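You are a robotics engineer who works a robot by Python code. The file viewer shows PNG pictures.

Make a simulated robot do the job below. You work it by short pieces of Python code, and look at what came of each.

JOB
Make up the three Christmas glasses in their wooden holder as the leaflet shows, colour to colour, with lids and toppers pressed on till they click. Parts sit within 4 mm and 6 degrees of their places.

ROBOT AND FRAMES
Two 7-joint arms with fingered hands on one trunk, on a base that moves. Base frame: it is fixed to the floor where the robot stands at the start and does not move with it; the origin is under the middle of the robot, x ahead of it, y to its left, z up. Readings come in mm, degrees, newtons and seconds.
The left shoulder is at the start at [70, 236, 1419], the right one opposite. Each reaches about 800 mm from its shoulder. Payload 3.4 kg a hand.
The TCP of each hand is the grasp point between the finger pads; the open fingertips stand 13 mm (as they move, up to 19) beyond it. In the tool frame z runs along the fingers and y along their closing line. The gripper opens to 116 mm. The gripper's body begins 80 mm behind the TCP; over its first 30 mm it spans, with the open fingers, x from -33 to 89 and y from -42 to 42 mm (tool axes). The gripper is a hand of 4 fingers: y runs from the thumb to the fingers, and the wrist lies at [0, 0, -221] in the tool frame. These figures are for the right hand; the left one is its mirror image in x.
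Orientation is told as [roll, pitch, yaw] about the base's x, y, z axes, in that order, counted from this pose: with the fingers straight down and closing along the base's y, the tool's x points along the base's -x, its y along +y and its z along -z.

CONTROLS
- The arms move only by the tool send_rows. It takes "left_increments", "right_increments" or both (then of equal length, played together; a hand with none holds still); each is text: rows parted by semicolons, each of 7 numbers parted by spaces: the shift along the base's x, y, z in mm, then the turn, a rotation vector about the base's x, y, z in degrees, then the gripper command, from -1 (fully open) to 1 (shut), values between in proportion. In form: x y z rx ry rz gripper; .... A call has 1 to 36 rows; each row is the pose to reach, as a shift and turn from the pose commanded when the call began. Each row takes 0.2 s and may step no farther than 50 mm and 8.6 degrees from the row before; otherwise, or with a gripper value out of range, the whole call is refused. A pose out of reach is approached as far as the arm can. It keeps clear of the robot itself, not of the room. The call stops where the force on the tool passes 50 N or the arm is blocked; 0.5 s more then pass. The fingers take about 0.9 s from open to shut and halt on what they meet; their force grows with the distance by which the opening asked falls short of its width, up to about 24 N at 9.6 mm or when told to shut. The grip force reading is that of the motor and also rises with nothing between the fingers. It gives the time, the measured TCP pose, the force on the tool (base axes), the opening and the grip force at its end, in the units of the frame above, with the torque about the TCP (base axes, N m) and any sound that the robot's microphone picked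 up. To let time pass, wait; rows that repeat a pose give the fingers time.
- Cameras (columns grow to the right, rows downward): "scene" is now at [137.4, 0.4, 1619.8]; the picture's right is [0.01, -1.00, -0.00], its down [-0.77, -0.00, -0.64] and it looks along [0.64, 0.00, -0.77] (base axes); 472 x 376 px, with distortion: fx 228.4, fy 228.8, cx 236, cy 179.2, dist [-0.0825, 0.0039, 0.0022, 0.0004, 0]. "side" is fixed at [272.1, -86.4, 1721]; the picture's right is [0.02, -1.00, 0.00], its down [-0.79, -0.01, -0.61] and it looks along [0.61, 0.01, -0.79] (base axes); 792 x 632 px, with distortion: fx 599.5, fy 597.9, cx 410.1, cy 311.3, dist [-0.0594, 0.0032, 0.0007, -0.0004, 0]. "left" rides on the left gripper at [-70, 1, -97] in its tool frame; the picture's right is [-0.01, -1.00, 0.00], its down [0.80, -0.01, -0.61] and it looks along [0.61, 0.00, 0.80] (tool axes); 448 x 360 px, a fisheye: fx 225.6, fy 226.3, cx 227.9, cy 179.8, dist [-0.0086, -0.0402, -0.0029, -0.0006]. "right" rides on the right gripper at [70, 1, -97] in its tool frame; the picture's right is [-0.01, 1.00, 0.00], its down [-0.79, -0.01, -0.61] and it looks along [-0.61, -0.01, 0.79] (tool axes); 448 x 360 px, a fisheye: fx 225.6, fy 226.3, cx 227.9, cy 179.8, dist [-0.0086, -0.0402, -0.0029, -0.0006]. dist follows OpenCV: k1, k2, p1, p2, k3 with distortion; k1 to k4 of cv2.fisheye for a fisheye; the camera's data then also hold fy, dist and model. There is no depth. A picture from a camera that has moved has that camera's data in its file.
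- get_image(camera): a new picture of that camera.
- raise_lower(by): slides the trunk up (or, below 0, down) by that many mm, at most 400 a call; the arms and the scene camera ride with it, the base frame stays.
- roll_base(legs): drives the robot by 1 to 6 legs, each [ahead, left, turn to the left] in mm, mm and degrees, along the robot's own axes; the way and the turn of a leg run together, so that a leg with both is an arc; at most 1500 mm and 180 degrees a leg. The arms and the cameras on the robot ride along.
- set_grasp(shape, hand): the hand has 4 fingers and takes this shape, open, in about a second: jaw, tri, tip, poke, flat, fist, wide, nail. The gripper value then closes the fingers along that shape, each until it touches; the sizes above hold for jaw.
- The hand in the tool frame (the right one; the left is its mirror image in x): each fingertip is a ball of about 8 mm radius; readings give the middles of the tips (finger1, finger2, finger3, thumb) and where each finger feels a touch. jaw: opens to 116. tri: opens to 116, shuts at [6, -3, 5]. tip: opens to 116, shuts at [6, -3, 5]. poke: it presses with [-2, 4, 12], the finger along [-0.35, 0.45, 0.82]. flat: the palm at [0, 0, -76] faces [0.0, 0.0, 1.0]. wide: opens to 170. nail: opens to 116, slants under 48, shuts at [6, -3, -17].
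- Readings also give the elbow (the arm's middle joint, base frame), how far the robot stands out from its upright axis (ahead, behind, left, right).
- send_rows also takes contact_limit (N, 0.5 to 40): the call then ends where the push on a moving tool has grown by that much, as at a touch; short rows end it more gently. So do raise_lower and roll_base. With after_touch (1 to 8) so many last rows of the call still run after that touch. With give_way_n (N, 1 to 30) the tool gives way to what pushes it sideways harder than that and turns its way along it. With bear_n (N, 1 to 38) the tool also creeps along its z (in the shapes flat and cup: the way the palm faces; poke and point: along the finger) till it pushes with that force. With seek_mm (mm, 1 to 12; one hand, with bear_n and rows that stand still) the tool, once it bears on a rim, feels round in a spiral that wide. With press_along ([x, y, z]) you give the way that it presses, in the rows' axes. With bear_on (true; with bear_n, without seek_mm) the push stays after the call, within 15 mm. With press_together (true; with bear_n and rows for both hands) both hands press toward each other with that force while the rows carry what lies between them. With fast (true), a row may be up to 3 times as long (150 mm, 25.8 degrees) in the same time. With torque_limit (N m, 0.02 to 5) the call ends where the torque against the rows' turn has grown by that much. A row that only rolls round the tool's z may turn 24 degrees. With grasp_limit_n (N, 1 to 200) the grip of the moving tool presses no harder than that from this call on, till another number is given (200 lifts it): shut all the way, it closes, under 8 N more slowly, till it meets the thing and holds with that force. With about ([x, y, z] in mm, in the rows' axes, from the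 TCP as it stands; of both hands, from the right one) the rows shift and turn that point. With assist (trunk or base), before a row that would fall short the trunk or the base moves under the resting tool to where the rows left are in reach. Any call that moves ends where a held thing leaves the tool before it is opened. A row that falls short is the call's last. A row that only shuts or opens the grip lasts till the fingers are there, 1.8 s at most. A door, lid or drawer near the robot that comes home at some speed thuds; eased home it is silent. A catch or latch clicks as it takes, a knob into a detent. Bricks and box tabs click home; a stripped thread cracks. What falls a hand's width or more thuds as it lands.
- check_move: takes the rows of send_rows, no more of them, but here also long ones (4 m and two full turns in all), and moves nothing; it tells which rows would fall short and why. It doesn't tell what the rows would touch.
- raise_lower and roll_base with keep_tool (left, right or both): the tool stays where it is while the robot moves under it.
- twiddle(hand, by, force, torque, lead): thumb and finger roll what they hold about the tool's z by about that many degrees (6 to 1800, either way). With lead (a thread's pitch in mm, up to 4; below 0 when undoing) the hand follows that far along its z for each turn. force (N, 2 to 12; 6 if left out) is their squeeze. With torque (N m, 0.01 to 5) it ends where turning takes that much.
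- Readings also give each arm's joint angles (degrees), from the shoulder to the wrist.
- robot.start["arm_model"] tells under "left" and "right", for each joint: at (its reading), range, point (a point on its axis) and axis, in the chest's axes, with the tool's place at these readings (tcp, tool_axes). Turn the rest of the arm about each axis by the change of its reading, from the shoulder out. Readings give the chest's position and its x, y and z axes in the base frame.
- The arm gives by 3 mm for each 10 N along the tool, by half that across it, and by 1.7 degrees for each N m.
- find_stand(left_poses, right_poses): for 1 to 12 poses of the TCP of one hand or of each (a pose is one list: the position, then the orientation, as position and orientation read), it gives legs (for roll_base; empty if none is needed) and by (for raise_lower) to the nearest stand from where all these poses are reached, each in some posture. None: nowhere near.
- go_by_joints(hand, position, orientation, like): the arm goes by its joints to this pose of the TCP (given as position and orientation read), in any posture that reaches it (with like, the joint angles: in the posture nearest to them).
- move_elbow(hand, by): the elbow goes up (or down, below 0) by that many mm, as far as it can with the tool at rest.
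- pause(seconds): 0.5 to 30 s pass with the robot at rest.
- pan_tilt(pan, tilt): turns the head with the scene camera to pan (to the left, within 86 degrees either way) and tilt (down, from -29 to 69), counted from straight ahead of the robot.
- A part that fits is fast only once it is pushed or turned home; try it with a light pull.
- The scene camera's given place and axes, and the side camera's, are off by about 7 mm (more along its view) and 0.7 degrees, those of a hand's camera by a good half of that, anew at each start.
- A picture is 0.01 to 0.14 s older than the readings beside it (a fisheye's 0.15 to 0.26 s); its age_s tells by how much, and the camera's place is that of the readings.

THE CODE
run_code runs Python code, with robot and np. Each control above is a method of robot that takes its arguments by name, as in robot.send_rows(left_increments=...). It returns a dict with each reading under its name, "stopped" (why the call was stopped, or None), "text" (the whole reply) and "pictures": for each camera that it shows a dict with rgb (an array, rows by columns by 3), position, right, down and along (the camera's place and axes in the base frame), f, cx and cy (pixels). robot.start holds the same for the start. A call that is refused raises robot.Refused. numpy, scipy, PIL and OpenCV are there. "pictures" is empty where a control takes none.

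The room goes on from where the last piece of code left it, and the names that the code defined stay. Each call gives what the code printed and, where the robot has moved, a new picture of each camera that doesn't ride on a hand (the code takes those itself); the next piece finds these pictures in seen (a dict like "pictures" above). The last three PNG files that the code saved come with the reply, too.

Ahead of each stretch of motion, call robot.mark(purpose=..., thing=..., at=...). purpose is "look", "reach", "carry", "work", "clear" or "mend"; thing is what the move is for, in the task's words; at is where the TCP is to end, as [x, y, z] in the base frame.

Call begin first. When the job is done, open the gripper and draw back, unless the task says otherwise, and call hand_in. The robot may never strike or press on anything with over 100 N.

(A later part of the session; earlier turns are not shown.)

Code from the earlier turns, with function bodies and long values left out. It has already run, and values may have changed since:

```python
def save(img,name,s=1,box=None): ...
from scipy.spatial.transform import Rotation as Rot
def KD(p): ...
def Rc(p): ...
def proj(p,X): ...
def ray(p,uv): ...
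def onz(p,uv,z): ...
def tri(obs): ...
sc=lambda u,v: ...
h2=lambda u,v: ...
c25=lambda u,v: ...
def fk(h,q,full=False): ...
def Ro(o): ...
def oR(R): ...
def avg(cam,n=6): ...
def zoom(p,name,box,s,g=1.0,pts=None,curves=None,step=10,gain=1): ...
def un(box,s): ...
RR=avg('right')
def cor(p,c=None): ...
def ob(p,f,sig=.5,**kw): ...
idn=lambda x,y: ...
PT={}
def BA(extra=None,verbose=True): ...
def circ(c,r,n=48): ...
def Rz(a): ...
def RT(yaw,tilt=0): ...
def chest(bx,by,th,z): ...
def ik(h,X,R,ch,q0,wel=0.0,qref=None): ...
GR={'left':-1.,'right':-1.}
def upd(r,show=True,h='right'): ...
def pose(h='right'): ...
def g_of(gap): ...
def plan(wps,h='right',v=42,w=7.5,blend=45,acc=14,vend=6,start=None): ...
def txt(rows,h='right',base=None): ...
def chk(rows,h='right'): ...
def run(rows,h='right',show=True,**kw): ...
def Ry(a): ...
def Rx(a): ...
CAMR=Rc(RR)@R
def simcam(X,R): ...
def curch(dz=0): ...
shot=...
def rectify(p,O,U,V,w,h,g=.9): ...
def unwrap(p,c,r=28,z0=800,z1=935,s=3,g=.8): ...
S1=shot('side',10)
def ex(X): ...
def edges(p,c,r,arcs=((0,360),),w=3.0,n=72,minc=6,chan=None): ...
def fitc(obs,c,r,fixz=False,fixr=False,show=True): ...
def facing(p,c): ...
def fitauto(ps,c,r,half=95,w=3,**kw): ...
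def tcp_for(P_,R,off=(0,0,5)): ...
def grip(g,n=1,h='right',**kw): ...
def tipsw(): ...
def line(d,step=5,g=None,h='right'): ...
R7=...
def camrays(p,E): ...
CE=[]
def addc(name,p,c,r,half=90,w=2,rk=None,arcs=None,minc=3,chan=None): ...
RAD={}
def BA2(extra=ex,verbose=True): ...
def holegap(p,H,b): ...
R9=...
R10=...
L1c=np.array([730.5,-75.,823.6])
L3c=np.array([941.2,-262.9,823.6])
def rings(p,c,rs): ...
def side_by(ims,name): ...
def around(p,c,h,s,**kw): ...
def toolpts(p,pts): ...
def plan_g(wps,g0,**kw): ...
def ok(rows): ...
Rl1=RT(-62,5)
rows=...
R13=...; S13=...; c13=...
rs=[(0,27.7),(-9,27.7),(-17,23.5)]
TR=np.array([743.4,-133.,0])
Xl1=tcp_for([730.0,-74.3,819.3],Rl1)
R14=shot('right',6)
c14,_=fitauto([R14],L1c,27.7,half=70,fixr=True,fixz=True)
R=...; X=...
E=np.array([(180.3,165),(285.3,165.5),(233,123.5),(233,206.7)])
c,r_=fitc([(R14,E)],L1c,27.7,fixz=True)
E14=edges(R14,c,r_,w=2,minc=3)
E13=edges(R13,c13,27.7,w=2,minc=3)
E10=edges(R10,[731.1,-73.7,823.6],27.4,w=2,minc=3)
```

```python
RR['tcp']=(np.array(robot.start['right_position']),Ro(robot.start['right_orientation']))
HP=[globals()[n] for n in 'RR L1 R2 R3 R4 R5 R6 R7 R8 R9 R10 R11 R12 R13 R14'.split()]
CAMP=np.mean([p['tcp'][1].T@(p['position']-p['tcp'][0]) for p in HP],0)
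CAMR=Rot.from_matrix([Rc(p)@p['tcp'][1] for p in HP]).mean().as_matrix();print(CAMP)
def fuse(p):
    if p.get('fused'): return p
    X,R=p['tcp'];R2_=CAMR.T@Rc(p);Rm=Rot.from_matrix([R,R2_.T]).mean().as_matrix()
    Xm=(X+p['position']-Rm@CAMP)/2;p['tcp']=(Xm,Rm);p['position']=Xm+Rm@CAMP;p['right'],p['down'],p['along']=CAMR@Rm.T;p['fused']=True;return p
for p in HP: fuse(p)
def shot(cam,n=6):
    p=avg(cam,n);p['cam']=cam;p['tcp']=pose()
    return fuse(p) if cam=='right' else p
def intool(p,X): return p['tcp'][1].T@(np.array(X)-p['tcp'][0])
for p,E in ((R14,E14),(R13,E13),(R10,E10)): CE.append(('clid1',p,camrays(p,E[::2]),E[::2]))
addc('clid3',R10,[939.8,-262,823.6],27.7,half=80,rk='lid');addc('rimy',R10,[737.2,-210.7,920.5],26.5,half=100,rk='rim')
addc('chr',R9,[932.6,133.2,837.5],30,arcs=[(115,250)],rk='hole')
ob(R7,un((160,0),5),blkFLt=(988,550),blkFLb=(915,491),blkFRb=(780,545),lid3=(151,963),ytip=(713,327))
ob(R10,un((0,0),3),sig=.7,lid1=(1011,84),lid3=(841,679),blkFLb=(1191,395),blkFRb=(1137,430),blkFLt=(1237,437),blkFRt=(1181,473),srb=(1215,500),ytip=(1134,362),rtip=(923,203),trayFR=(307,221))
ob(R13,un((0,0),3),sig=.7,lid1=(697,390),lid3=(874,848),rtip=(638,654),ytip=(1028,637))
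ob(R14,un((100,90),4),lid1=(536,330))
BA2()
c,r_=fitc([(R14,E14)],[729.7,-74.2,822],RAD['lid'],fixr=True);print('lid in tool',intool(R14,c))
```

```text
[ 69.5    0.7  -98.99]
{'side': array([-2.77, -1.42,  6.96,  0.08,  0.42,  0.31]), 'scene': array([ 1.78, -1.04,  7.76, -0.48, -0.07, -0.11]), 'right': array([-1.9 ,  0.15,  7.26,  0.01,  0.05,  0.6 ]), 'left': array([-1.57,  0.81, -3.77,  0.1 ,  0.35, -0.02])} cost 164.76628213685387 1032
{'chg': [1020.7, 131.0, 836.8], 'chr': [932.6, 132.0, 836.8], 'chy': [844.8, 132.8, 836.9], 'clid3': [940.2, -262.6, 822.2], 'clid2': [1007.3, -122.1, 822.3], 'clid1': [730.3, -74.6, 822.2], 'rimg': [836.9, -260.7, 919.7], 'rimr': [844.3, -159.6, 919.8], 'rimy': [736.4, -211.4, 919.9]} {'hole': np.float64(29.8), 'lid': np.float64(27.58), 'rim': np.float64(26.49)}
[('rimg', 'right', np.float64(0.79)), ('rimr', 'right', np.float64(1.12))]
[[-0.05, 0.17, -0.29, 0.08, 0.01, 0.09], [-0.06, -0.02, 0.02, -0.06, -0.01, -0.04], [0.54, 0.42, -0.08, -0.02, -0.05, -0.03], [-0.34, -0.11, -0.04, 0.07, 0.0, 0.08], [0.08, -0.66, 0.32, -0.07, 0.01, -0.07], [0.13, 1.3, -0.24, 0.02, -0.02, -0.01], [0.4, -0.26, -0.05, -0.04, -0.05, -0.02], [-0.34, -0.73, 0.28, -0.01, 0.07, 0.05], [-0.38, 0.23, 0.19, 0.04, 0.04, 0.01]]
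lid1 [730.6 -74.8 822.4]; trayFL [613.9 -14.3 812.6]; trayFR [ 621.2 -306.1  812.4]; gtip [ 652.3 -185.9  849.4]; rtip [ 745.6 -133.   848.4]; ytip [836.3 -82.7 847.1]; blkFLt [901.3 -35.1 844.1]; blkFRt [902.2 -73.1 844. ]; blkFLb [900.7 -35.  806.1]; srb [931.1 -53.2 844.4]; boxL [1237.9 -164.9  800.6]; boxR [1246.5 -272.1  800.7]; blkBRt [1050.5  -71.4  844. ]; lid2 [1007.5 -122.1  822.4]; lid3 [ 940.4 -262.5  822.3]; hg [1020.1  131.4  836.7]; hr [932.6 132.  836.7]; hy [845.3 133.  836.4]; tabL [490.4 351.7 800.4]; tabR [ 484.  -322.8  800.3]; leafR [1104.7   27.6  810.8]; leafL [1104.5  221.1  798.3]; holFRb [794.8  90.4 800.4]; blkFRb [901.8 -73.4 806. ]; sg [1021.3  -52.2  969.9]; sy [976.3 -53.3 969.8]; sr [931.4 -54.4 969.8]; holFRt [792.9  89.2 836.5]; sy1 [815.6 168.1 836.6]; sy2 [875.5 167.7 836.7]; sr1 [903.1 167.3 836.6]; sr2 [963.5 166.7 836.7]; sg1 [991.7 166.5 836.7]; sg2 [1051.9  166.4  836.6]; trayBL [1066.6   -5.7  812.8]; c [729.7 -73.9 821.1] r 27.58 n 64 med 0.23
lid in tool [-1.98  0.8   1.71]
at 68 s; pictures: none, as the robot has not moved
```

```python
def rel(rows,h='right',show=True,**kw):
    """rows: (dx,dy,dz,g) or 7 numbers, relative to the commanded pose"""
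    rr=[list(a) if len(a)==7 else [a[0],a[1],a[2],0,0,0,a[3]] for a in rows]
    r=robot.send_rows(**{h+'_increments':'; '.join(' '.join('%.3f'%b for b in a) for a in rr)},**kw);GR[h]=rr[-1][6];return upd(r,show,h)
r=rel([(1.4,-1.3,-1.5,g_of(56)),(1.4,-1.3,-1.5,g_of(52)),(1.4,-1.3,-1.5,1)],grasp_limit_n=22)
print(r['right_fingertips'])
R15=shot('right',6)
def lidfit(p,c0,r=27.58):
    E=edges(p,c0,r,w=3.5,minc=3);c,_=fitc([(p,E)],c0,r,fixr=True,show=False)
    f=facing(p,c);E=edges(p,c,r,[(f-30,f+30),(f+150,f+210),(f+75,f+105),(f+255,f+285)],w=1.5,minc=2);c,_=fitc([(p,E)],c,r,fixr=True);return c
X,R=R15['tcp'];c15=lidfit(R15,X+R@[0,0,0.3]);print('lid in tool',intool(R15,c15))
zoom(R15,'r.png',(140,90,330,240),5,.8,step=20,curves=[proj(cor(R15),circ(c15,27.58))])
```

```text
t 69.1 stopped: None | pos [730.0, -72.9, 822.4] ori [0.1, -5.0, -62.3] F [-0.7, -0.5, 0.3] T [0.0, 0.01, 0.0] gap 38.9 gf 21.9
   q [71.5, 6.3, 116.7, 123.6, -59.6, -76.2, -104.2] elbow [627.0, 225.3, 1103.8] chest [213.9, 91.6, 1202.1]
    right_mean force [0.26, -0.08, 0.48]
    right_touch [[15.9, 23.0, 4.7], [-15.7, 20.9, 4.2], [-16.1, -21.6, 3.2], [17.4, -23.2, 4.5]]
    right joints allow a turn about the tool's z of [300.0, -180.0]
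[[18.9, 27.3, 4.2], [-18.4, 25.9, 4.6], [-19.3, -26.0, 3.9], [19.2, -27.4, 4.0]]
c [730.5 -72.1 823.8] r 27.58 n 34 med 0.35
lid in tool [ 1.2   0.14 -0.99]
at 69 s; pictures: scene, side, r.png
```

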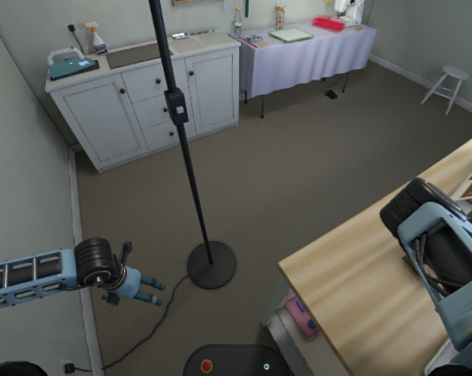

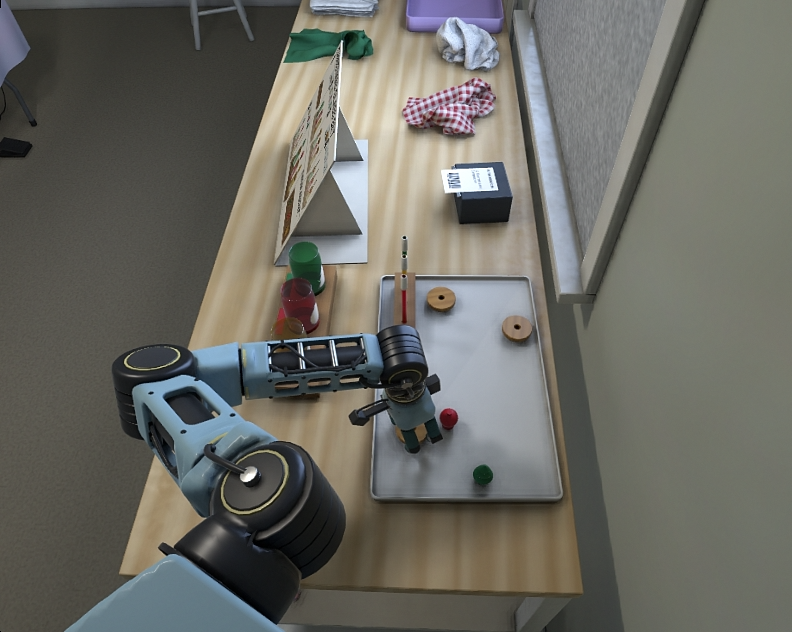

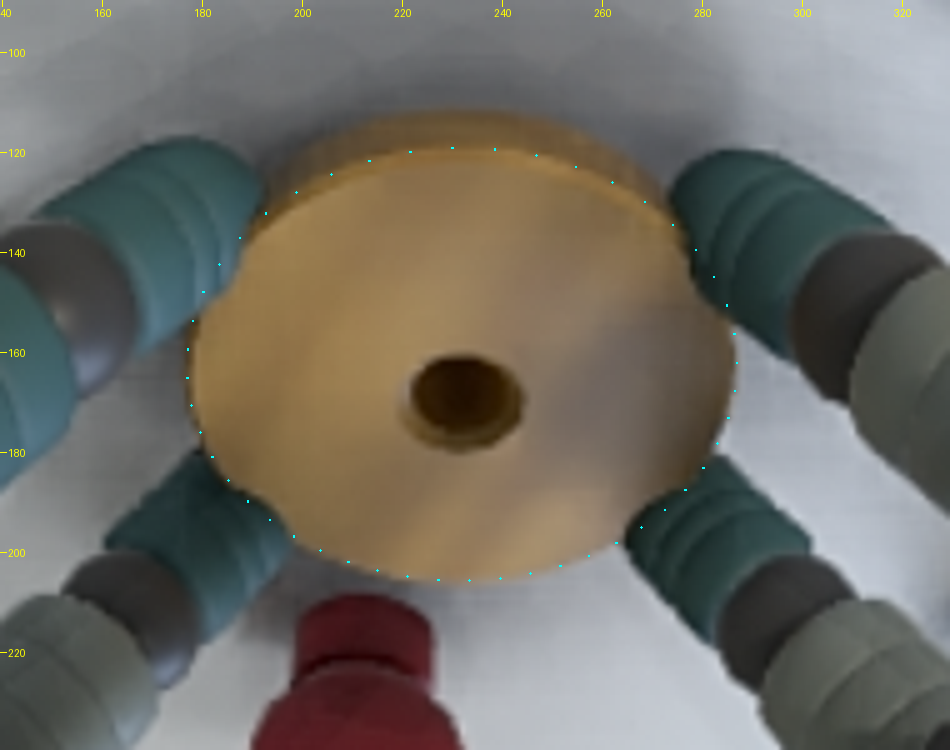

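```python
cG,_=fitauto([S13],[1020.5,131,929.8],26.5,half=100,fixr=True,fixz=True)
cR,_=fitauto([S13],[932.6,132,929.8],26.5,half=100,fixr=True,fixz=True)
lid_t=np.array([1.0,0.15,-0.7]);X,R=R15['tcp'];Rp=Rz(72)@R
Xp=tcp_for([1020.6,131,956],Rp,lid_t)
rows=plan([(X+[5,5,70],None,None),((850,35,980),Rz(40)@R,None),(Xp+[-10,-6,24],Rp,None),(Xp,None,None)],blend=50,vend=4)
for X_,R_,g in rows: print(X_.round(),end=' ')
if ok(rows):
    robot.mark(purpose='carry',thing='first lid, to the green glass',at=(Xp-[0,0,17]).round().tolist())
    r=run(rows);R16=shot('right',6);S16=shot('side',6);X,R=R16['tcp']
    c16=lidfit(R16,X+R@lid_t);print('lid in tool',intool(R16,c16))
    cur=lambda p:[proj(cor(p),circ(c16,27.58)),proj(cor(p),circ([1020.6,131,929.8],26.5))]
    zoom(R16,'r.png',(140,50,330,230),5,.8,curves=cur(R16));zoom(S16,'s.png',(270,205,345,300),9,.8,curves=cur(S16))
```

```text
c [1020.   130.2  929.8] r 26.50 n 40 med 0.17
c [932.7 130.1 929.8] r 26.50 n 39 med 0.14
[731. -72. 834.] [733. -71. 858.] [742. -63. 891.] [758. -48. 910.] [778. -30. 925.] [799. -12. 941.] [819.   7. 956.] [840.  24. 969.] [867.  43. 977.] [901.  63. 980.] [936.  83. 980.] [968. 101. 980.] [994. 115. 979.] [1012.  125.  975.] [1019.  129.  962.] [1022.  131.  955.] 16 every row is in reach
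t 73.3 stopped: None | pos [1023.0, 131.4, 954.9] ori [-0.1, -4.8, 9.9] F [-0.6, -0.7, -1.2] T [-0.03, 0.01, 0.0] gap 39.0 gf 21.3
   q [82.4, 28.3, 84.7, 43.2, -77.2, -86.6, -110.6] elbow [697.4, 153.9, 1177.6] chest [214.7, 92.3, 1204.2]
    right_touch [[15.9, 22.3, 3.0], [-15.8, 22.2, 4.3], [-16.1, -21.8, 3.8], [17.1, -22.9, 4.2]]
    right joints allow a turn about the tool's z of [280.0, -60.0]
c [1023.5  130.6  954.4] r 27.58 n 36 med 0.16
lid in tool [-0.54  0.08 -0.08]
at 73 s; pictures: scene, side, r.png, s.png
```

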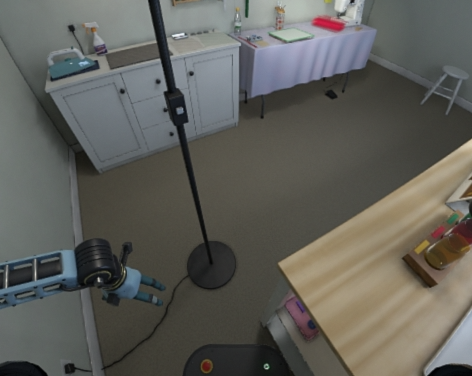

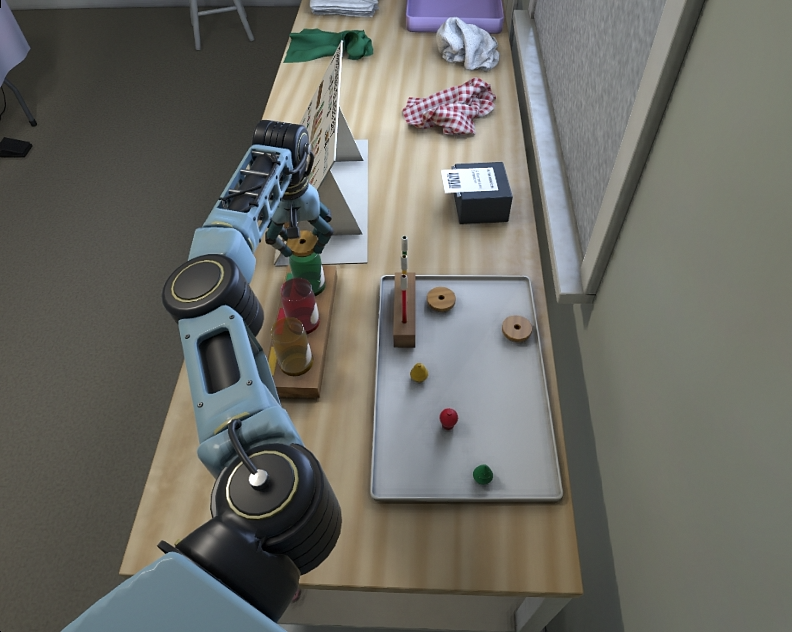

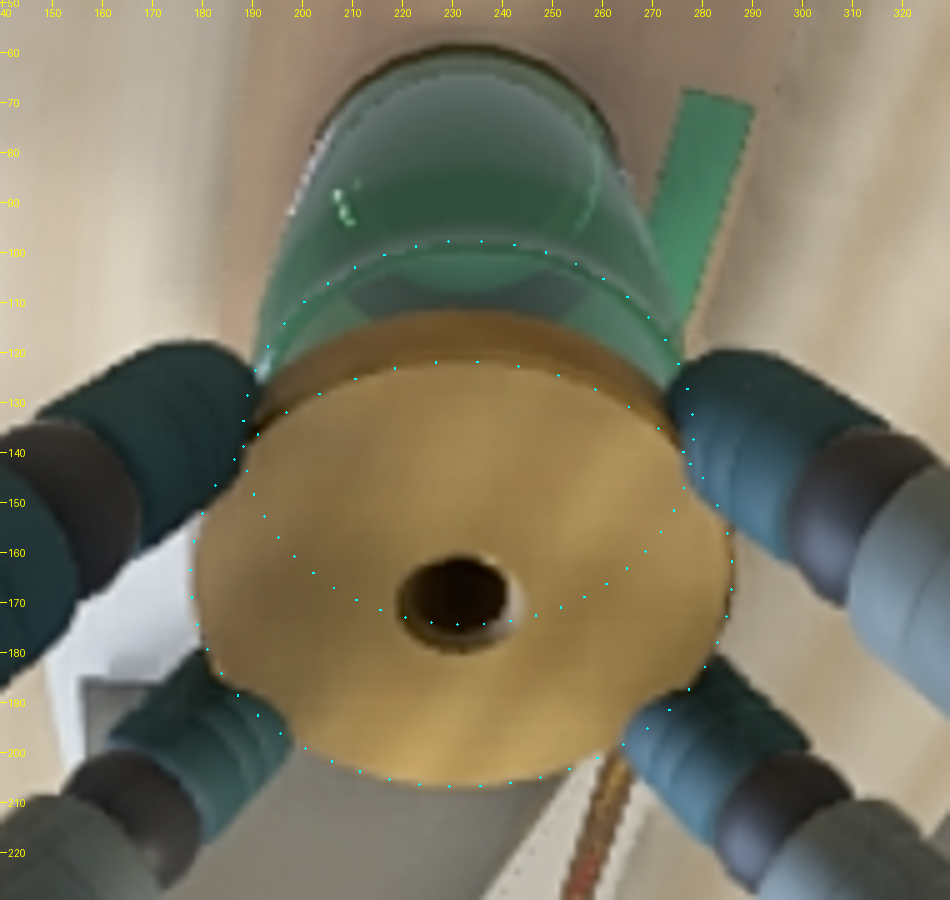

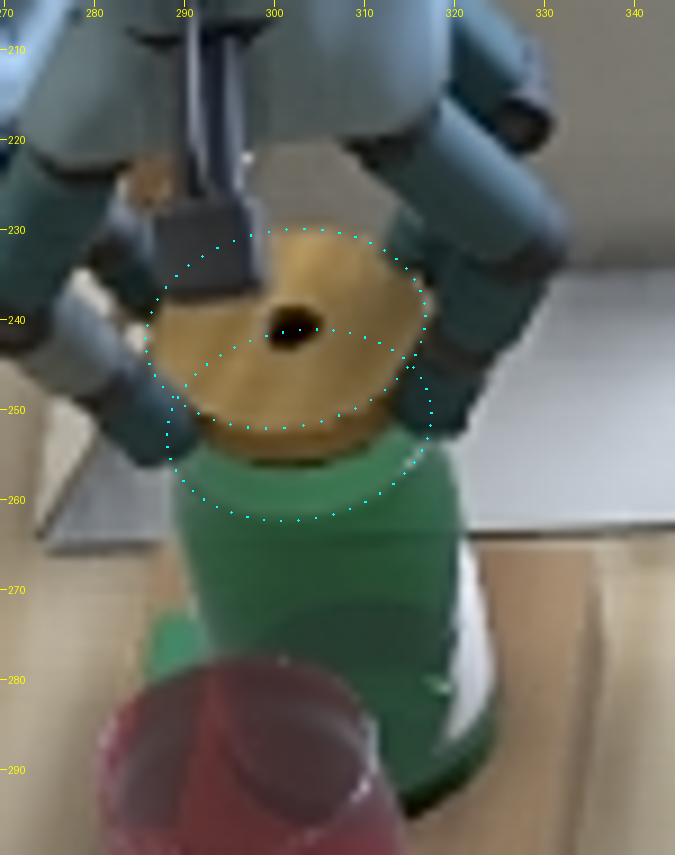

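```python
lid_t=intool(R16,c16)
r=rel([(-2.0,0.2,-2,1),(-2.7,0.3,-4.5,1)]+[(-2.7,0.3,-7-2.5*i,1) for i in range(7)],contact_limit=5)
R17=shot('right',6);X,R=R17['tcp'];print('lid top',X+R@lid_t)
c17=lidfit(R17,X+R@lid_t);print('lid in tool',intool(R17,c17))
zoom(R17,'r.png',(140,50,330,230),5,.8,curves=[proj(cor(R17),circ([1020.6,131,929.8],26.5))])
```

```text
t 75.7 stopped: stopped in row 9 (right hand): the force on the tool changed by as much as was asked; the commanded pose now lies on the row's line, as far along as the tool got | pos [1018.7, 131.0, 940.3] ori [0.0, -4.8, 9.8] F [0.2, 0.5, 2.4] T [0.01, 0.02, -0.05] gap 39.2 gf 21.8
   q [80.4, 27.2, 85.7, 44.8, -76.0, -85.5, -111.2] elbow [696.5, 157.0, 1166.2] chest [214.2, 92.4, 1204.1]
    right_touch [[16.3, 22.3, 3.9], [-16.1, 22.6, 4.4], [-16.3, -22.6, 3.4], [17.0, -22.2, 3.8]]
    right joints allow a turn about the tool's z of [280.0, -60.0]
    heard snap
    stopped in row 9 (right hand) the force on the tool changed by as much as was asked; the commanded pose now lies on the row's line, as far along as the tool got
lid top [1019.53  131.28  939.85]
c [1019.7  131.1  939.8] r 27.58 n 34 med 0.12
lid in tool [-0.72 -0.15 -0.04]
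at 76 s; pictures: scene, side, r.png
```

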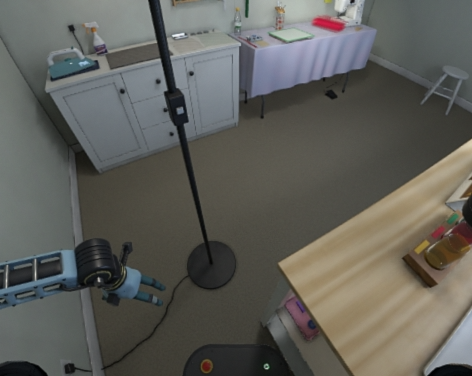

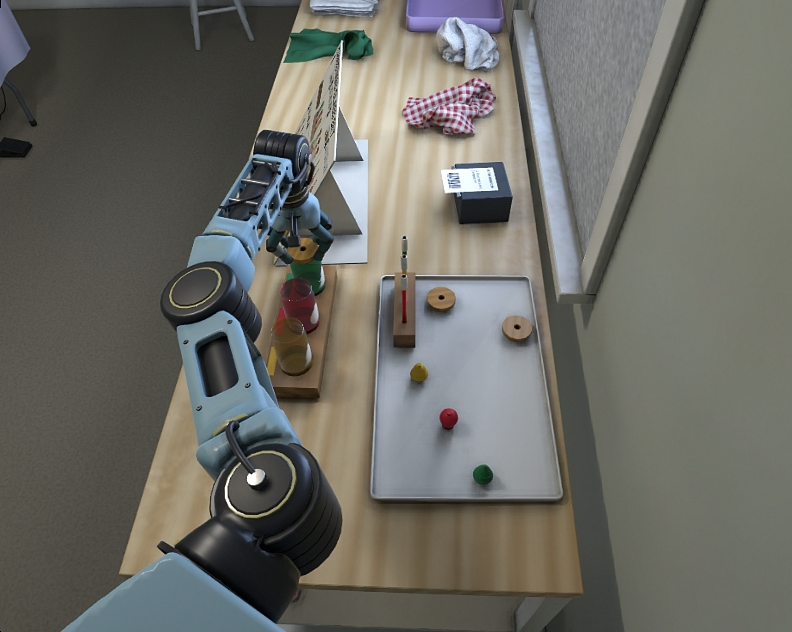

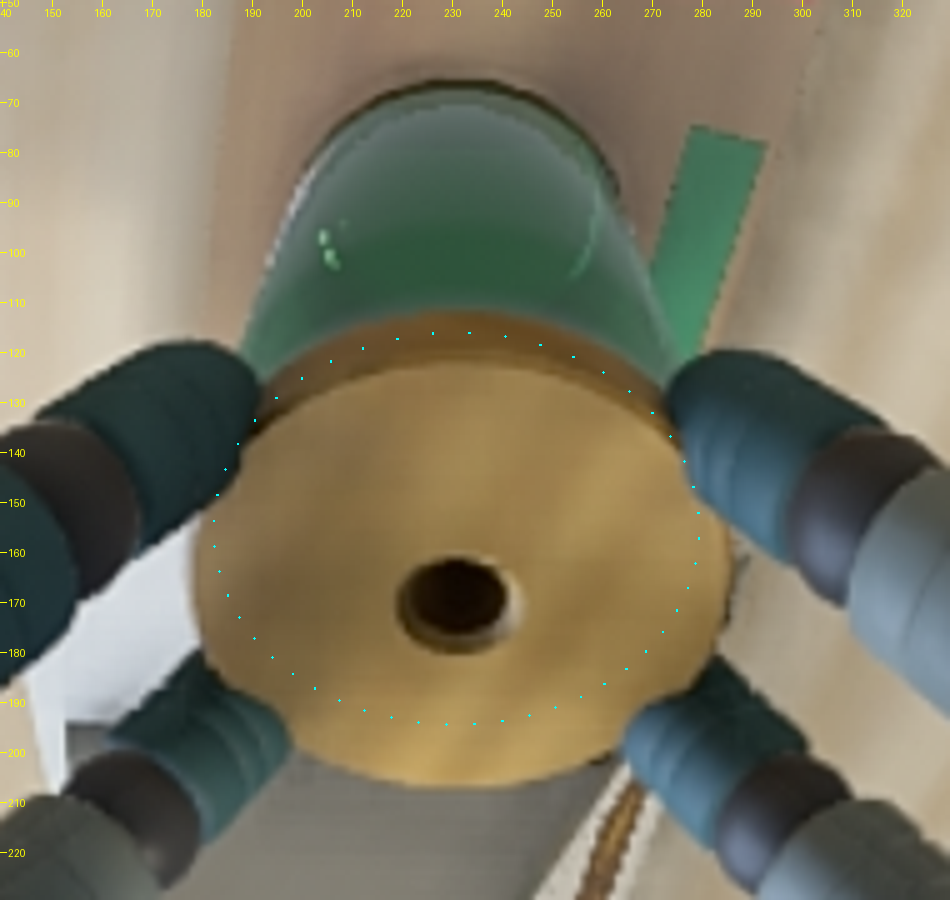

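```python
robot.mark(purpose='work',thing='lid on the green glass: press home and check with a light pull',at=[1019,131,939])
r=rel([(0,0,-1.5,1),(0,0,-3,1),(0,0,-3,1),(0,0,-3,1)])
r=rel([(0,0,4,1),(0,0,7,1),(0,0,7,1),(0,0,7,1),(0,0,7,1)])
R18=shot('right',4);zoom(R18,'r.png',(140,50,330,230),4,.8)
```

```text
t 77.1 stopped: None | pos [1018.6, 131.0, 939.9] ori [0.0, -4.8, 9.7] F [1.5, 0.5, 7.7] T [0.03, 0.02, -0.02] gap 39.2 gf 22.5
   q [80.3, 27.4, 85.7, 44.3, -75.9, -85.3, -110.9] elbow [696.5, 155.7, 1164.8] chest [213.1, 91.1, 1204.0]
    right_mean force [1.54, 0.88, 8.56]
    right_touch [[15.8, 21.8, 3.4], [-15.7, 22.2, 3.6], [-16.5, -23.1, 3.6], [17.3, -23.1, 4.2]]
    right joints allow a turn about the tool's z of [280.0, -60.0]
t 78.7 stopped: None | pos [1018.7, 131.2, 942.5] ori [-0.1, -4.8, 9.8] F [-0.3, 0.2, -2.0] T [-0.02, -0.04, 0.0] gap 39.2 gf 21.9
   q [80.7, 27.2, 85.2, 44.7, -76.0, -85.8, -111.1] elbow [696.2, 158.9, 1171.5] chest [214.8, 92.4, 1203.4]
    right_mean force [0.11, -0.07, -1.11]
    right_touch [[16.0, 21.9, 3.9], [-16.5, 22.4, 3.2], [-16.2, -23.3, 4.0], [17.3, -23.4, 3.0]]
    right joints allow a turn about the tool's z of [280.0, -60.0]
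at 79 s; pictures: scene, side, r.png
```

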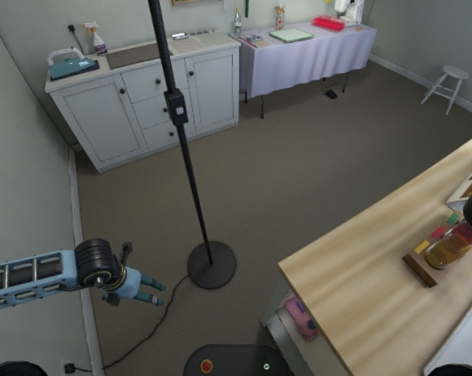

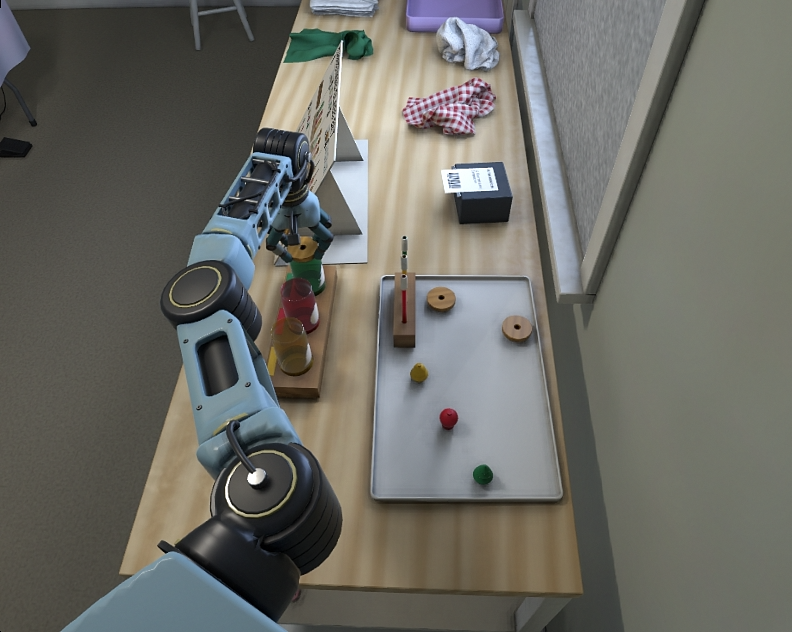

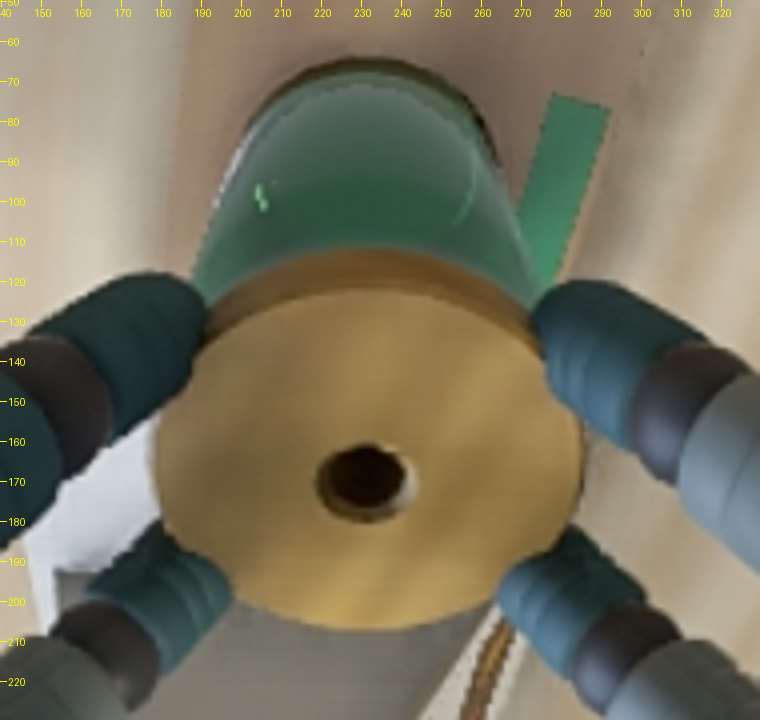

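```python
r=rel([(0,0,-2,1),(0,0,-3.5,1)])
X,R=pose()
Rl2=Ry(-3.5)@RT(-89);L2c=np.array([1007.5,-122.1,822.3]);Xl2=tcp_for(L2c,Rl2,(0,0,-0.3));print(Xl2,'camera box at',Xl2+Rl2@[75,0,-108])
rows=plan_g([(X+[-3,0,62],R,None),((1000,-30,1012),Ry(-5)@RT(-60),None),(Xl2+[-3,0,165],Rl2,None),(Xl2+[0,0,80],None,g_of(62))],g_of(64),blend=35)
for X_,R_,g in rows: print(X_.round(),end=' ')
if ok(rows):
    robot.mark(purpose='clear',thing='lid on the green glass',at=(X+[0,0,62]).round().tolist())
    r=grip(g_of(64))
    robot.mark(purpose='reach',thing='second lid',at=Xl2.round().tolist())
    r=run(rows);R19=shot('right',6);S19=shot('side',6);X,R=R19['tcp']
    c19,_=fitauto([R19],L2c,27.58,half=120,fixr=True,fixz=True);print('camera box',X+R@[75,0,-108])
    zoom(R19,'r.png',(0,0,448,360),3,.8,step=20,curves=[proj(cor(R19),circ(c19,27.58))],pts=proj(cor(R19),[PT['sg'],PT['sy']]))
```

```text
t 79.7 stopped: None | pos [1019.4, 131.0, 939.7] ori [-0.1, -4.8, 9.8] F [0.3, -0.6, -0.4] T [-0.02, 0.02, 0.0] gap 39.3 gf 21.8
   q [80.3, 27.3, 85.4, 44.5, -75.8, -85.6, -110.9] elbow [694.7, 155.8, 1170.7] chest [214.7, 92.4, 1203.4]
    right_touch [[16.4, 21.6, 3.9], [-15.9, 22.1, 4.3], [-16.3, -22.9, 3.4], [15.6, -23.5, 3.4]]
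    right joints allow a turn about the tool's z of [280.0, -60.0]
[1007.52 -122.1   822.  ] camera box at [999.62 -47.11 929.72]
[1019.  131.  952.] [1018.  131.  978.] [1015.  119.  998.] [1014.  106. 1003.] [1012.   90. 1004.] [1010.   73. 1005.] [1009.   56. 1006.] [1007.   39. 1008.] [1005.   23. 1009.] [1004.    6. 1010.] [1002.  -11. 1010.] [1001.  -28. 1009.] [1001.  -50. 1006.] [1002.  -73. 1000.] [1003.  -96.  994.] [1004. -112.  983.] [1006. -122.  955.] [1007. -122.  929.] [1007. -122.  912.] [1008. -122.  902.] 20 every row is in reach
t 80.8 stopped: None | pos [1019.3, 131.1, 940.0] ori [-0.1, -4.8, 9.8] F [-0.9, -0.1, 0.2] T [0.01, -0.02, 0.0] gap 64.2 gf 0.0
   q [80.4, 27.3, 85.4, 44.5, -75.8, -85.6, -110.9] elbow [694.7, 155.8, 1170.7] chest [214.5, 92.4, 1203.4]
    right_mean force [0.17, -0.27, 0.06]
    right joints allow a turn about the tool's z of [280.0, -60.0]
t 85.4 stopped: None | pos [1007.7, -123.4, 901.4] ori [3.4, -0.3, -89.1] F [0.4, 0.1, 0.6] T [-0.01, 0.0, -0.01] gap 62.3 gf 0.0
   q [72.5, 56.8, 102.0, 35.0, -80.5, -80.8, -34.0] elbow [723.8, 18.7, 1161.9] chest [213.6, 90.2, 1203.5]
    right joints allow a turn about the tool's z of [200.0, -140.0]
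c [1007.9 -122.   822.3] r 27.58 n 48 med 0.31
camera box [ 999.71  -47.51 1009.35]
at 85 s; pictures: scene, side, r.png
```

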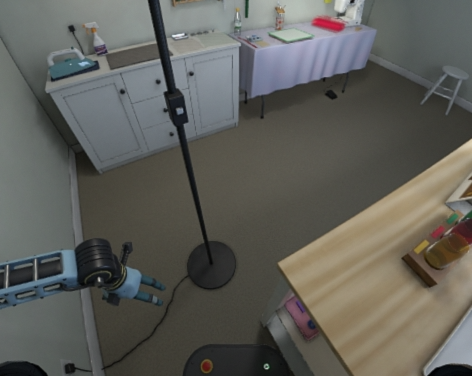

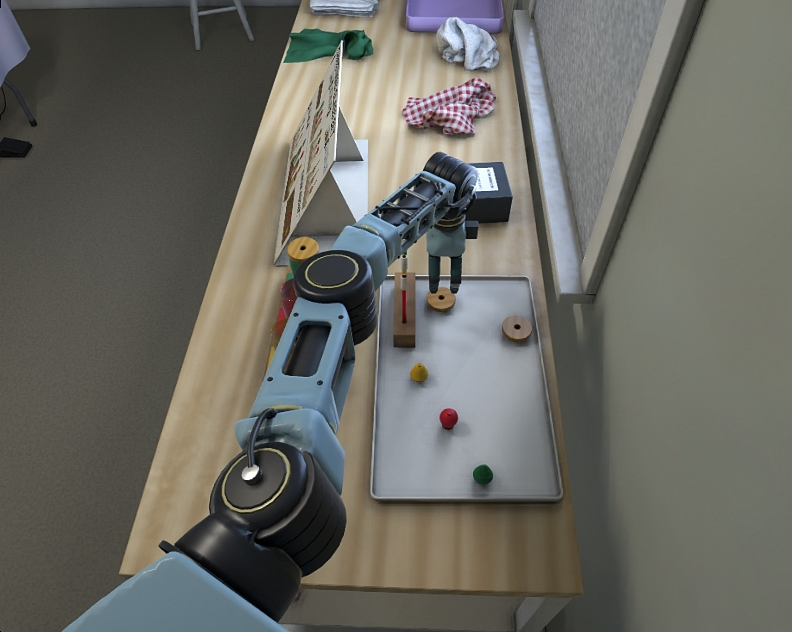

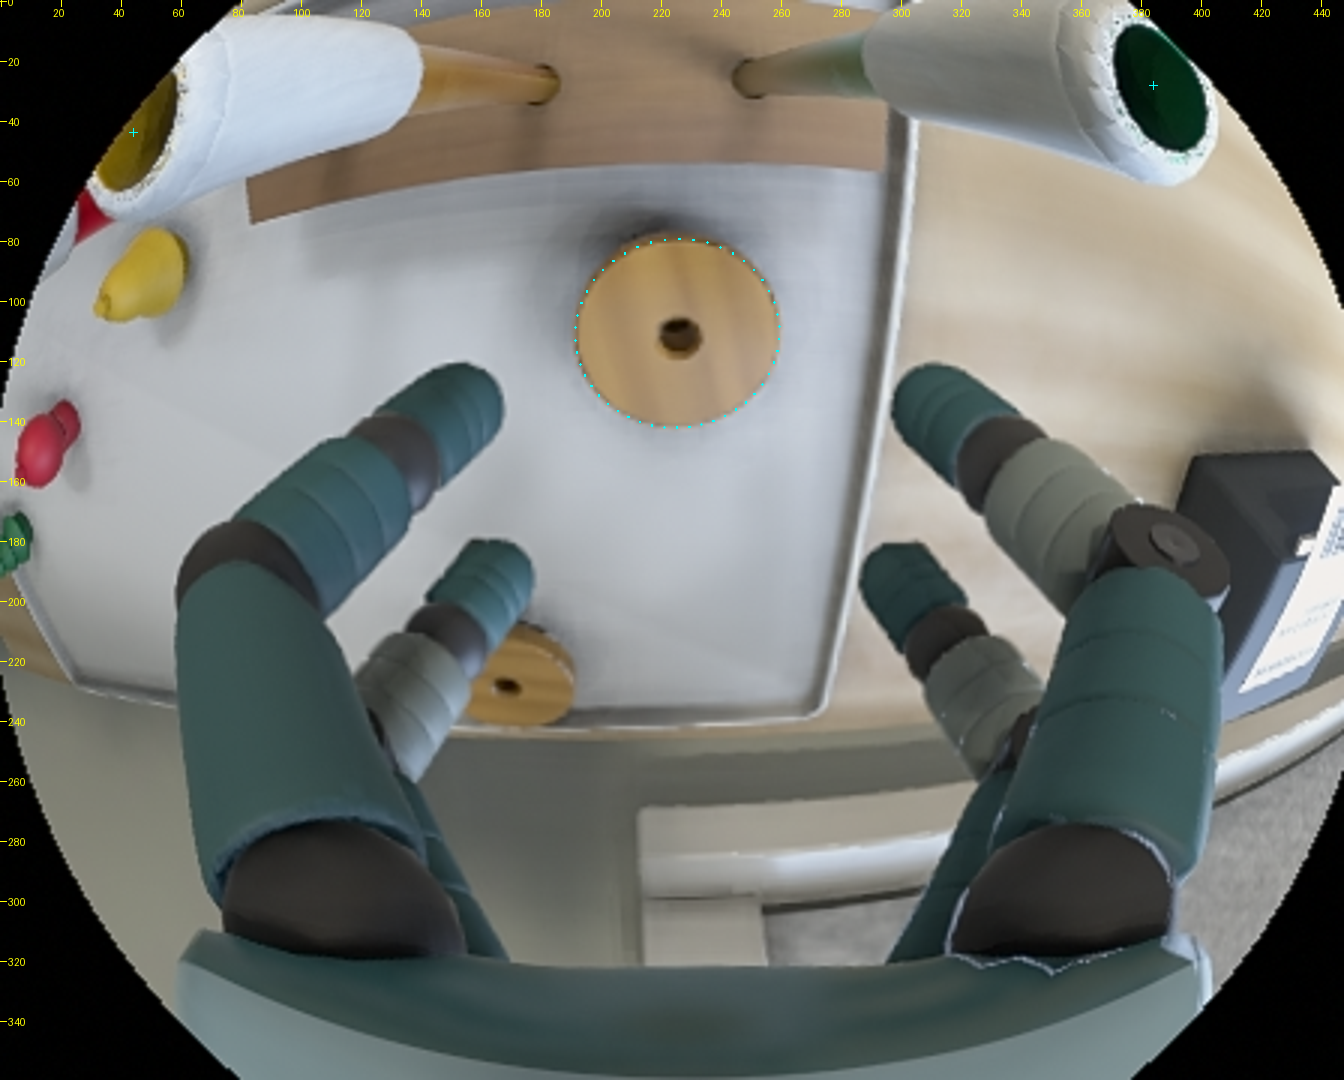

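```python
X,R=R19['tcp'];print(X)
r=upd(robot.raise_lower(by=-79,contact_limit=3))
R20=shot('right',6);X,R=R20['tcp'];c20=lidfit(R20,[1007.9,-122,822.3]);print('lid in tool',intool(R20,c20),'world offset',c20-X)
zoom(R20,'r.png',(0,0,448,360),2,.8,step=20,curves=[proj(cor(R20),circ(c20,27.58))])
```

```text
[1007.45 -122.87  901.88]
t 91.0 stopped: None | pos [1007.5, -123.2, 823.9] ori [3.4, -0.3, -89.0] F [0.3, 0.1, -0.7] T [0.02, 0.0, -0.02] gap 62.3 gf 0.1
   q [73.3, 56.9, 102.6, 35.0, -81.8, -80.5, -34.1] elbow [724.7, 16.7, 1084.1] chest [215.1, 91.5, 1124.8]
c [1007.9 -121.2  824.4] r 27.58 n 27 med 0.17
lid in tool [ 1.65  0.7  -0.46] world offset [0.65 1.67 0.49]
at 91 s; pictures: scene, side, r.png
```

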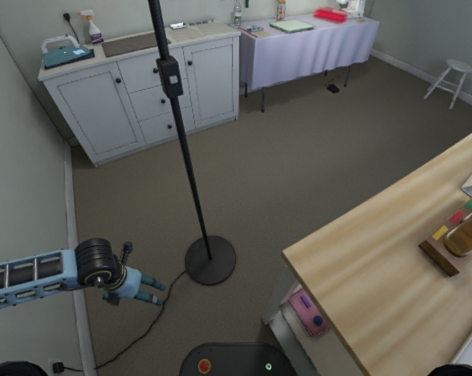

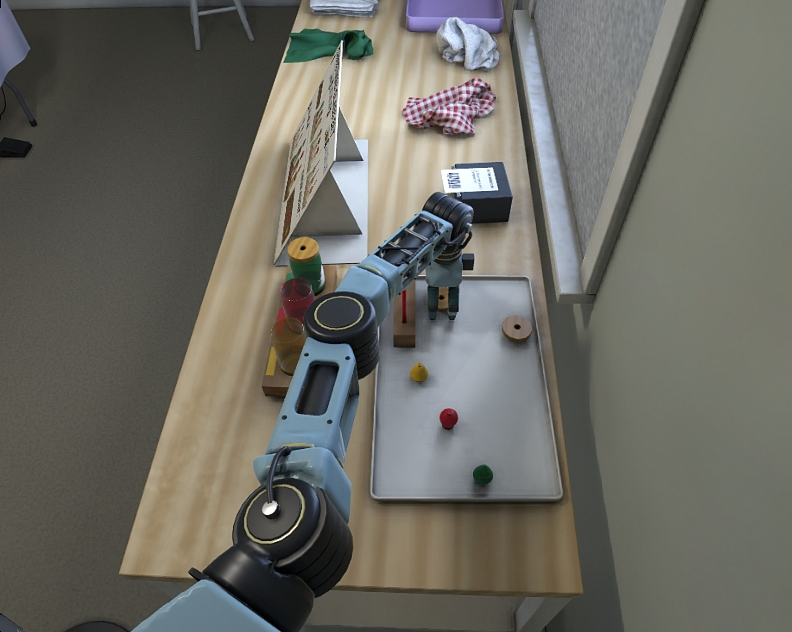

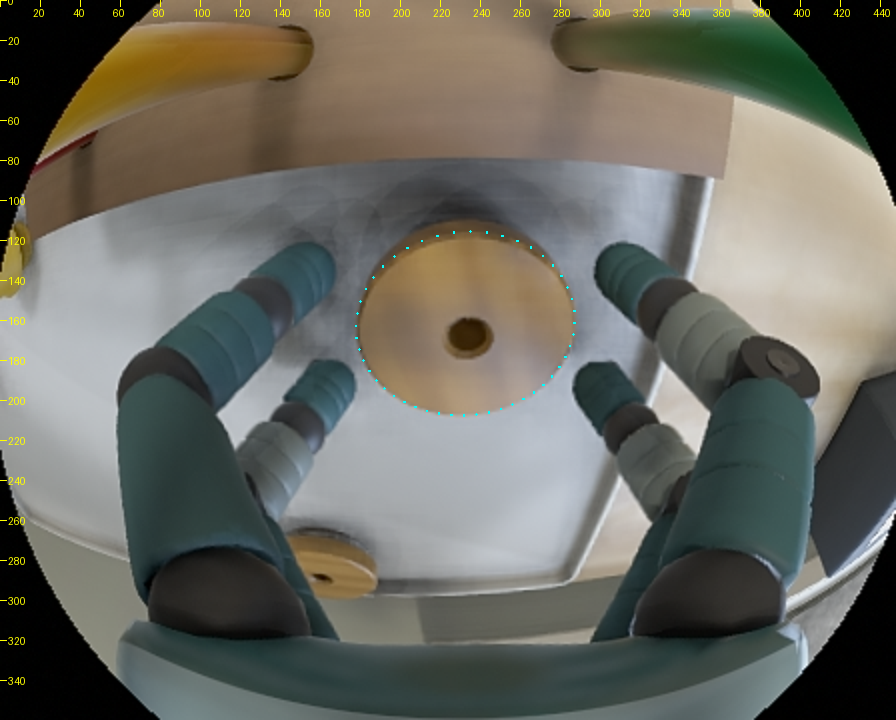

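```python
r=rel([(0.4,1.0,-0.3,g_of(54)),(0.4,1.0,-0.3,1)],grasp_limit_n=22);print(r['right_fingertips'])
R21=shot('right',4);X,R=R21['tcp'];c21=lidfit(R21,X+[0,0,.3]);lid_t=intool(R21,c21);print('lid in tool',lid_t)
assert 35<r['right_finger_gap']<43 and len(r['right_touch'])==4
Xp=tcp_for([932.6,131.2,956],R,lid_t)
rows=plan([(X+[0,0,105],None,None),((985,-122,1003),None,None),((940,20,1003),None,None),(Xp+[0,-10,26],None,None),(Xp,None,None)],blend=28,v=36,vend=4)
for X_,R_,g in rows: print(X_.round(),end=' ')
if ok(rows):
    robot.mark(purpose='carry',thing='second lid, to the red glass',at=(Xp-[0,0,16]).round().tolist())
    r=run(rows);R22=shot('right',6);S22=shot('side',6);X,R=R22['tcp']
    c22=lidfit(R22,X+R@lid_t);print('lid in tool',intool(R22,c22))
    cur=lambda p:[proj(cor(p),circ(c22,27.58)),proj(cor(p),circ([932.6,131.2,929.8],26.5))]
    zoom(R22,'r.png',(140,50,330,230),5,.8,curves=cur(R22));zoom(S22,'s.png',(255,235,345,345),8,.8,curves=cur(S22))
```

```text
t 92.7 stopped: None | pos [1008.3, -121.7, 822.7] ori [3.4, -0.3, -89.0] F [0.1, -0.2, -0.2] T [-0.02, -0.02, 0.0] gap 36.3 gf 22.0
   q [73.3, 56.9, 102.5, 34.9, -81.8, -80.4, -33.9] elbow [724.7, 16.7, 1084.1] chest [215.1, 91.6, 1124.8]
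    right_touch [[16.6, 22.1, 3.6], [-18.4, 20.9, 2.6], [-16.4, -22.9, 4.2], [18.4, -21.4, 3.1]]
    right joints allow a turn about the tool's z of [200.0, -140.0]
[[19.2, 26.1, 4.4], [-18.3, 22.1, 3.7], [-18.6, -27.6, 4.0], [18.8, -22.5, 3.4]]
c [1009.  -122.5  823. ] r 27.58 n 36 med 0.25
lid in tool [-0.48  0.49 -0.31]
[1008. -122.  835.] [1008. -122.  859.] [1008. -122.  893.] [1006. -122.  927.] [ 998. -122.  960.] [ 988. -119.  992.] [ 975.  -91. 1003.] [ 965.  -59. 1003.] [ 955.  -26. 1003.] [ 945.    7. 1003.] [939.  40. 999.] [936.  73. 992.] [934. 103. 986.] [932. 122. 976.] [932. 129. 963.] [932. 132. 956.] 16 every row is in reach
t 96.5 stopped: None | pos [931.3, 132.5, 956.0] ori [3.6, -0.1, -89.1] F [0.4, -0.2, -0.3] T [0.02, -0.01, -0.02] gap 36.5 gf 21.8
   q [87.9, 6.3, 78.7, 81.4, -84.5, -97.7, -27.3] elbow [637.3, 238.5, 1124.0] chest [214.4, 92.2, 1125.8]
    right_touch [[15.7, 22.1, 4.6], [-17.9, 21.0, 4.1], [-16.0, -21.8, 3.8], [17.5, -21.1, 3.1]]
    right joints allow a turn about the tool's z of [200.0, -150.0]
c [931.7 134.1 957.8] r 27.58 n 31 med 0.32
lid in tool [ 1.04  0.45 -1.65]
at 96 s; pictures: scene, side, r.png, s.png
```

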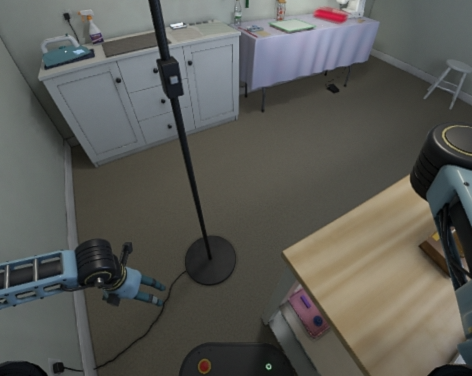

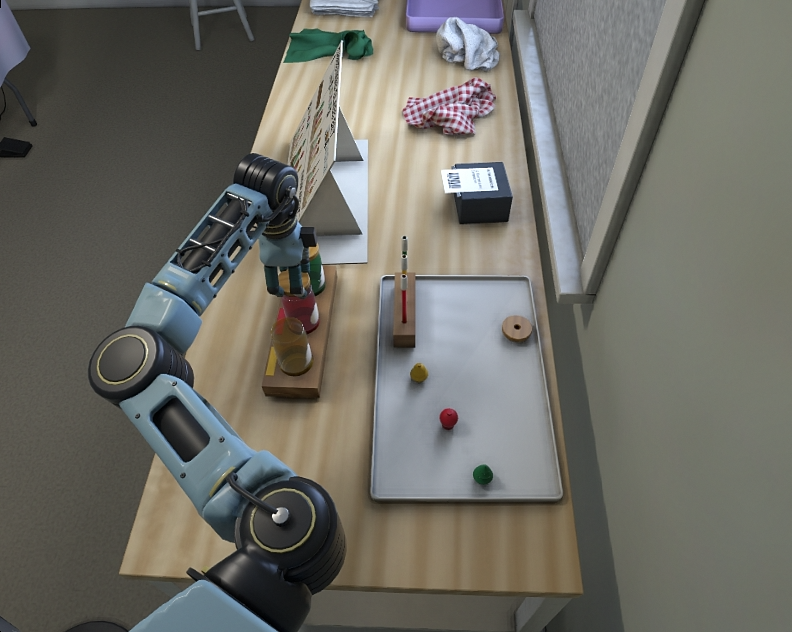

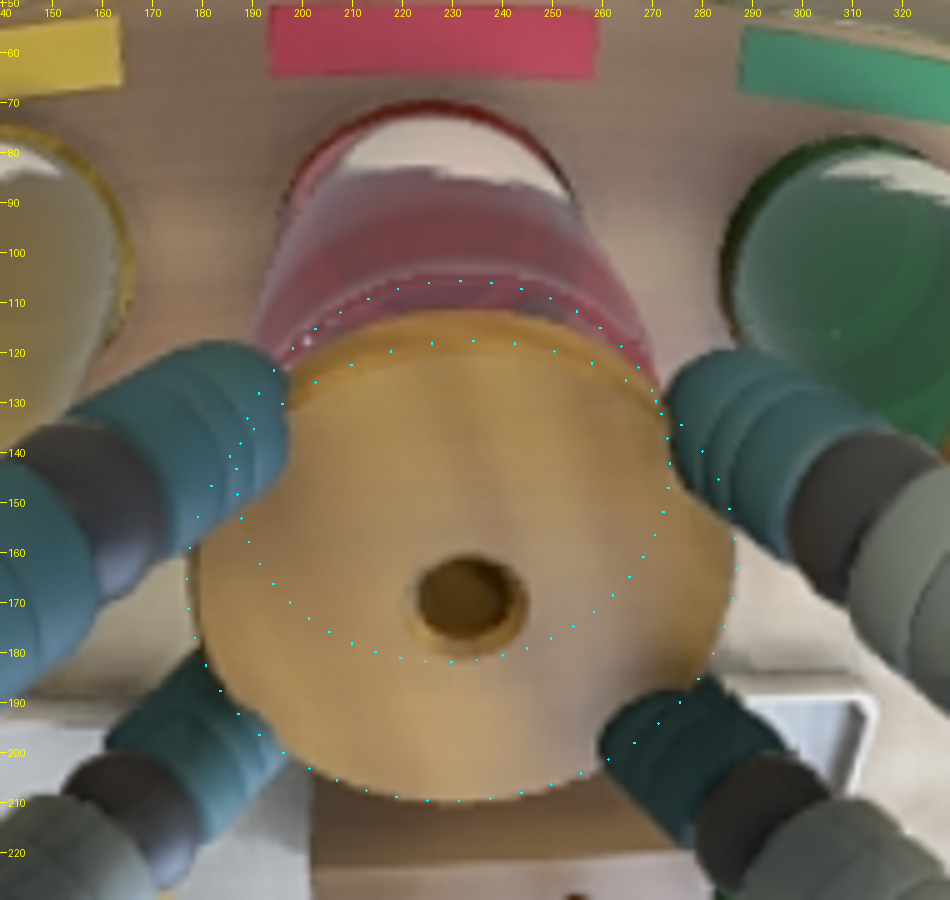

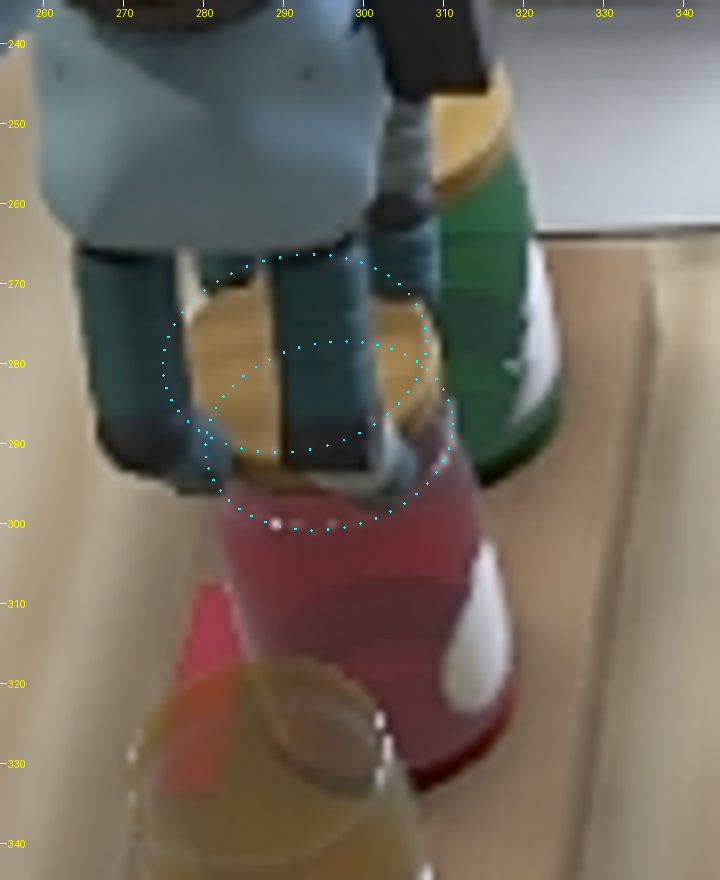

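```python
robot.mark(purpose='work',thing='lid on the red glass: press on till it clicks',at=[932,132,939])
r=rel([(0.6,-0.2,-3,1)]+[(0.6,-0.2,-6-2.5*i,1) for i in range(7)],contact_limit=7)
R23=shot('right',6);X,R=R23['tcp'];print('lid top',X+R@lid_t,r['right_fingertips'])
zoom(R23,'r.png',(140,50,330,230),4,.8)
```

```text
t 98.8 stopped: stopped in row 8 (right hand): the force on the tool changed by as much as was asked; the commanded pose now lies on the row's line, as far along as the tool got | pos [931.4, 132.4, 939.3] ori [3.4, 0.0, -89.0] F [-0.6, 0.8, 2.4] T [0.09, 0.15, 0.03] gap 36.8 gf 22.0
   q [86.3, 6.5, 80.2, 81.4, -83.1, -96.5, -27.4] elbow [633.1, 237.7, 1117.3] chest [214.0, 92.4, 1125.7]
    right_touch [[16.1, 22.1, 4.0], [-18.0, 21.1, 4.6], [-15.7, -22.3, 4.2], [17.0, -20.8, 2.8]]
    right joints allow a turn about the tool's z of [200.0, -150.0]
    heard snap
    stopped in row 8 (right hand) the force on the tool changed by as much as was asked; the commanded pose now lies on the row's line, as far along as the tool got
lid top [931.89 131.88 939.68] [[19.2, 26.1, 4.4], [-19.3, 21.6, 4.0], [-19.0, -26.3, 4.3], [18.6, -22.8, 2.7]]
at 99 s; pictures: scene, side, r.png
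```

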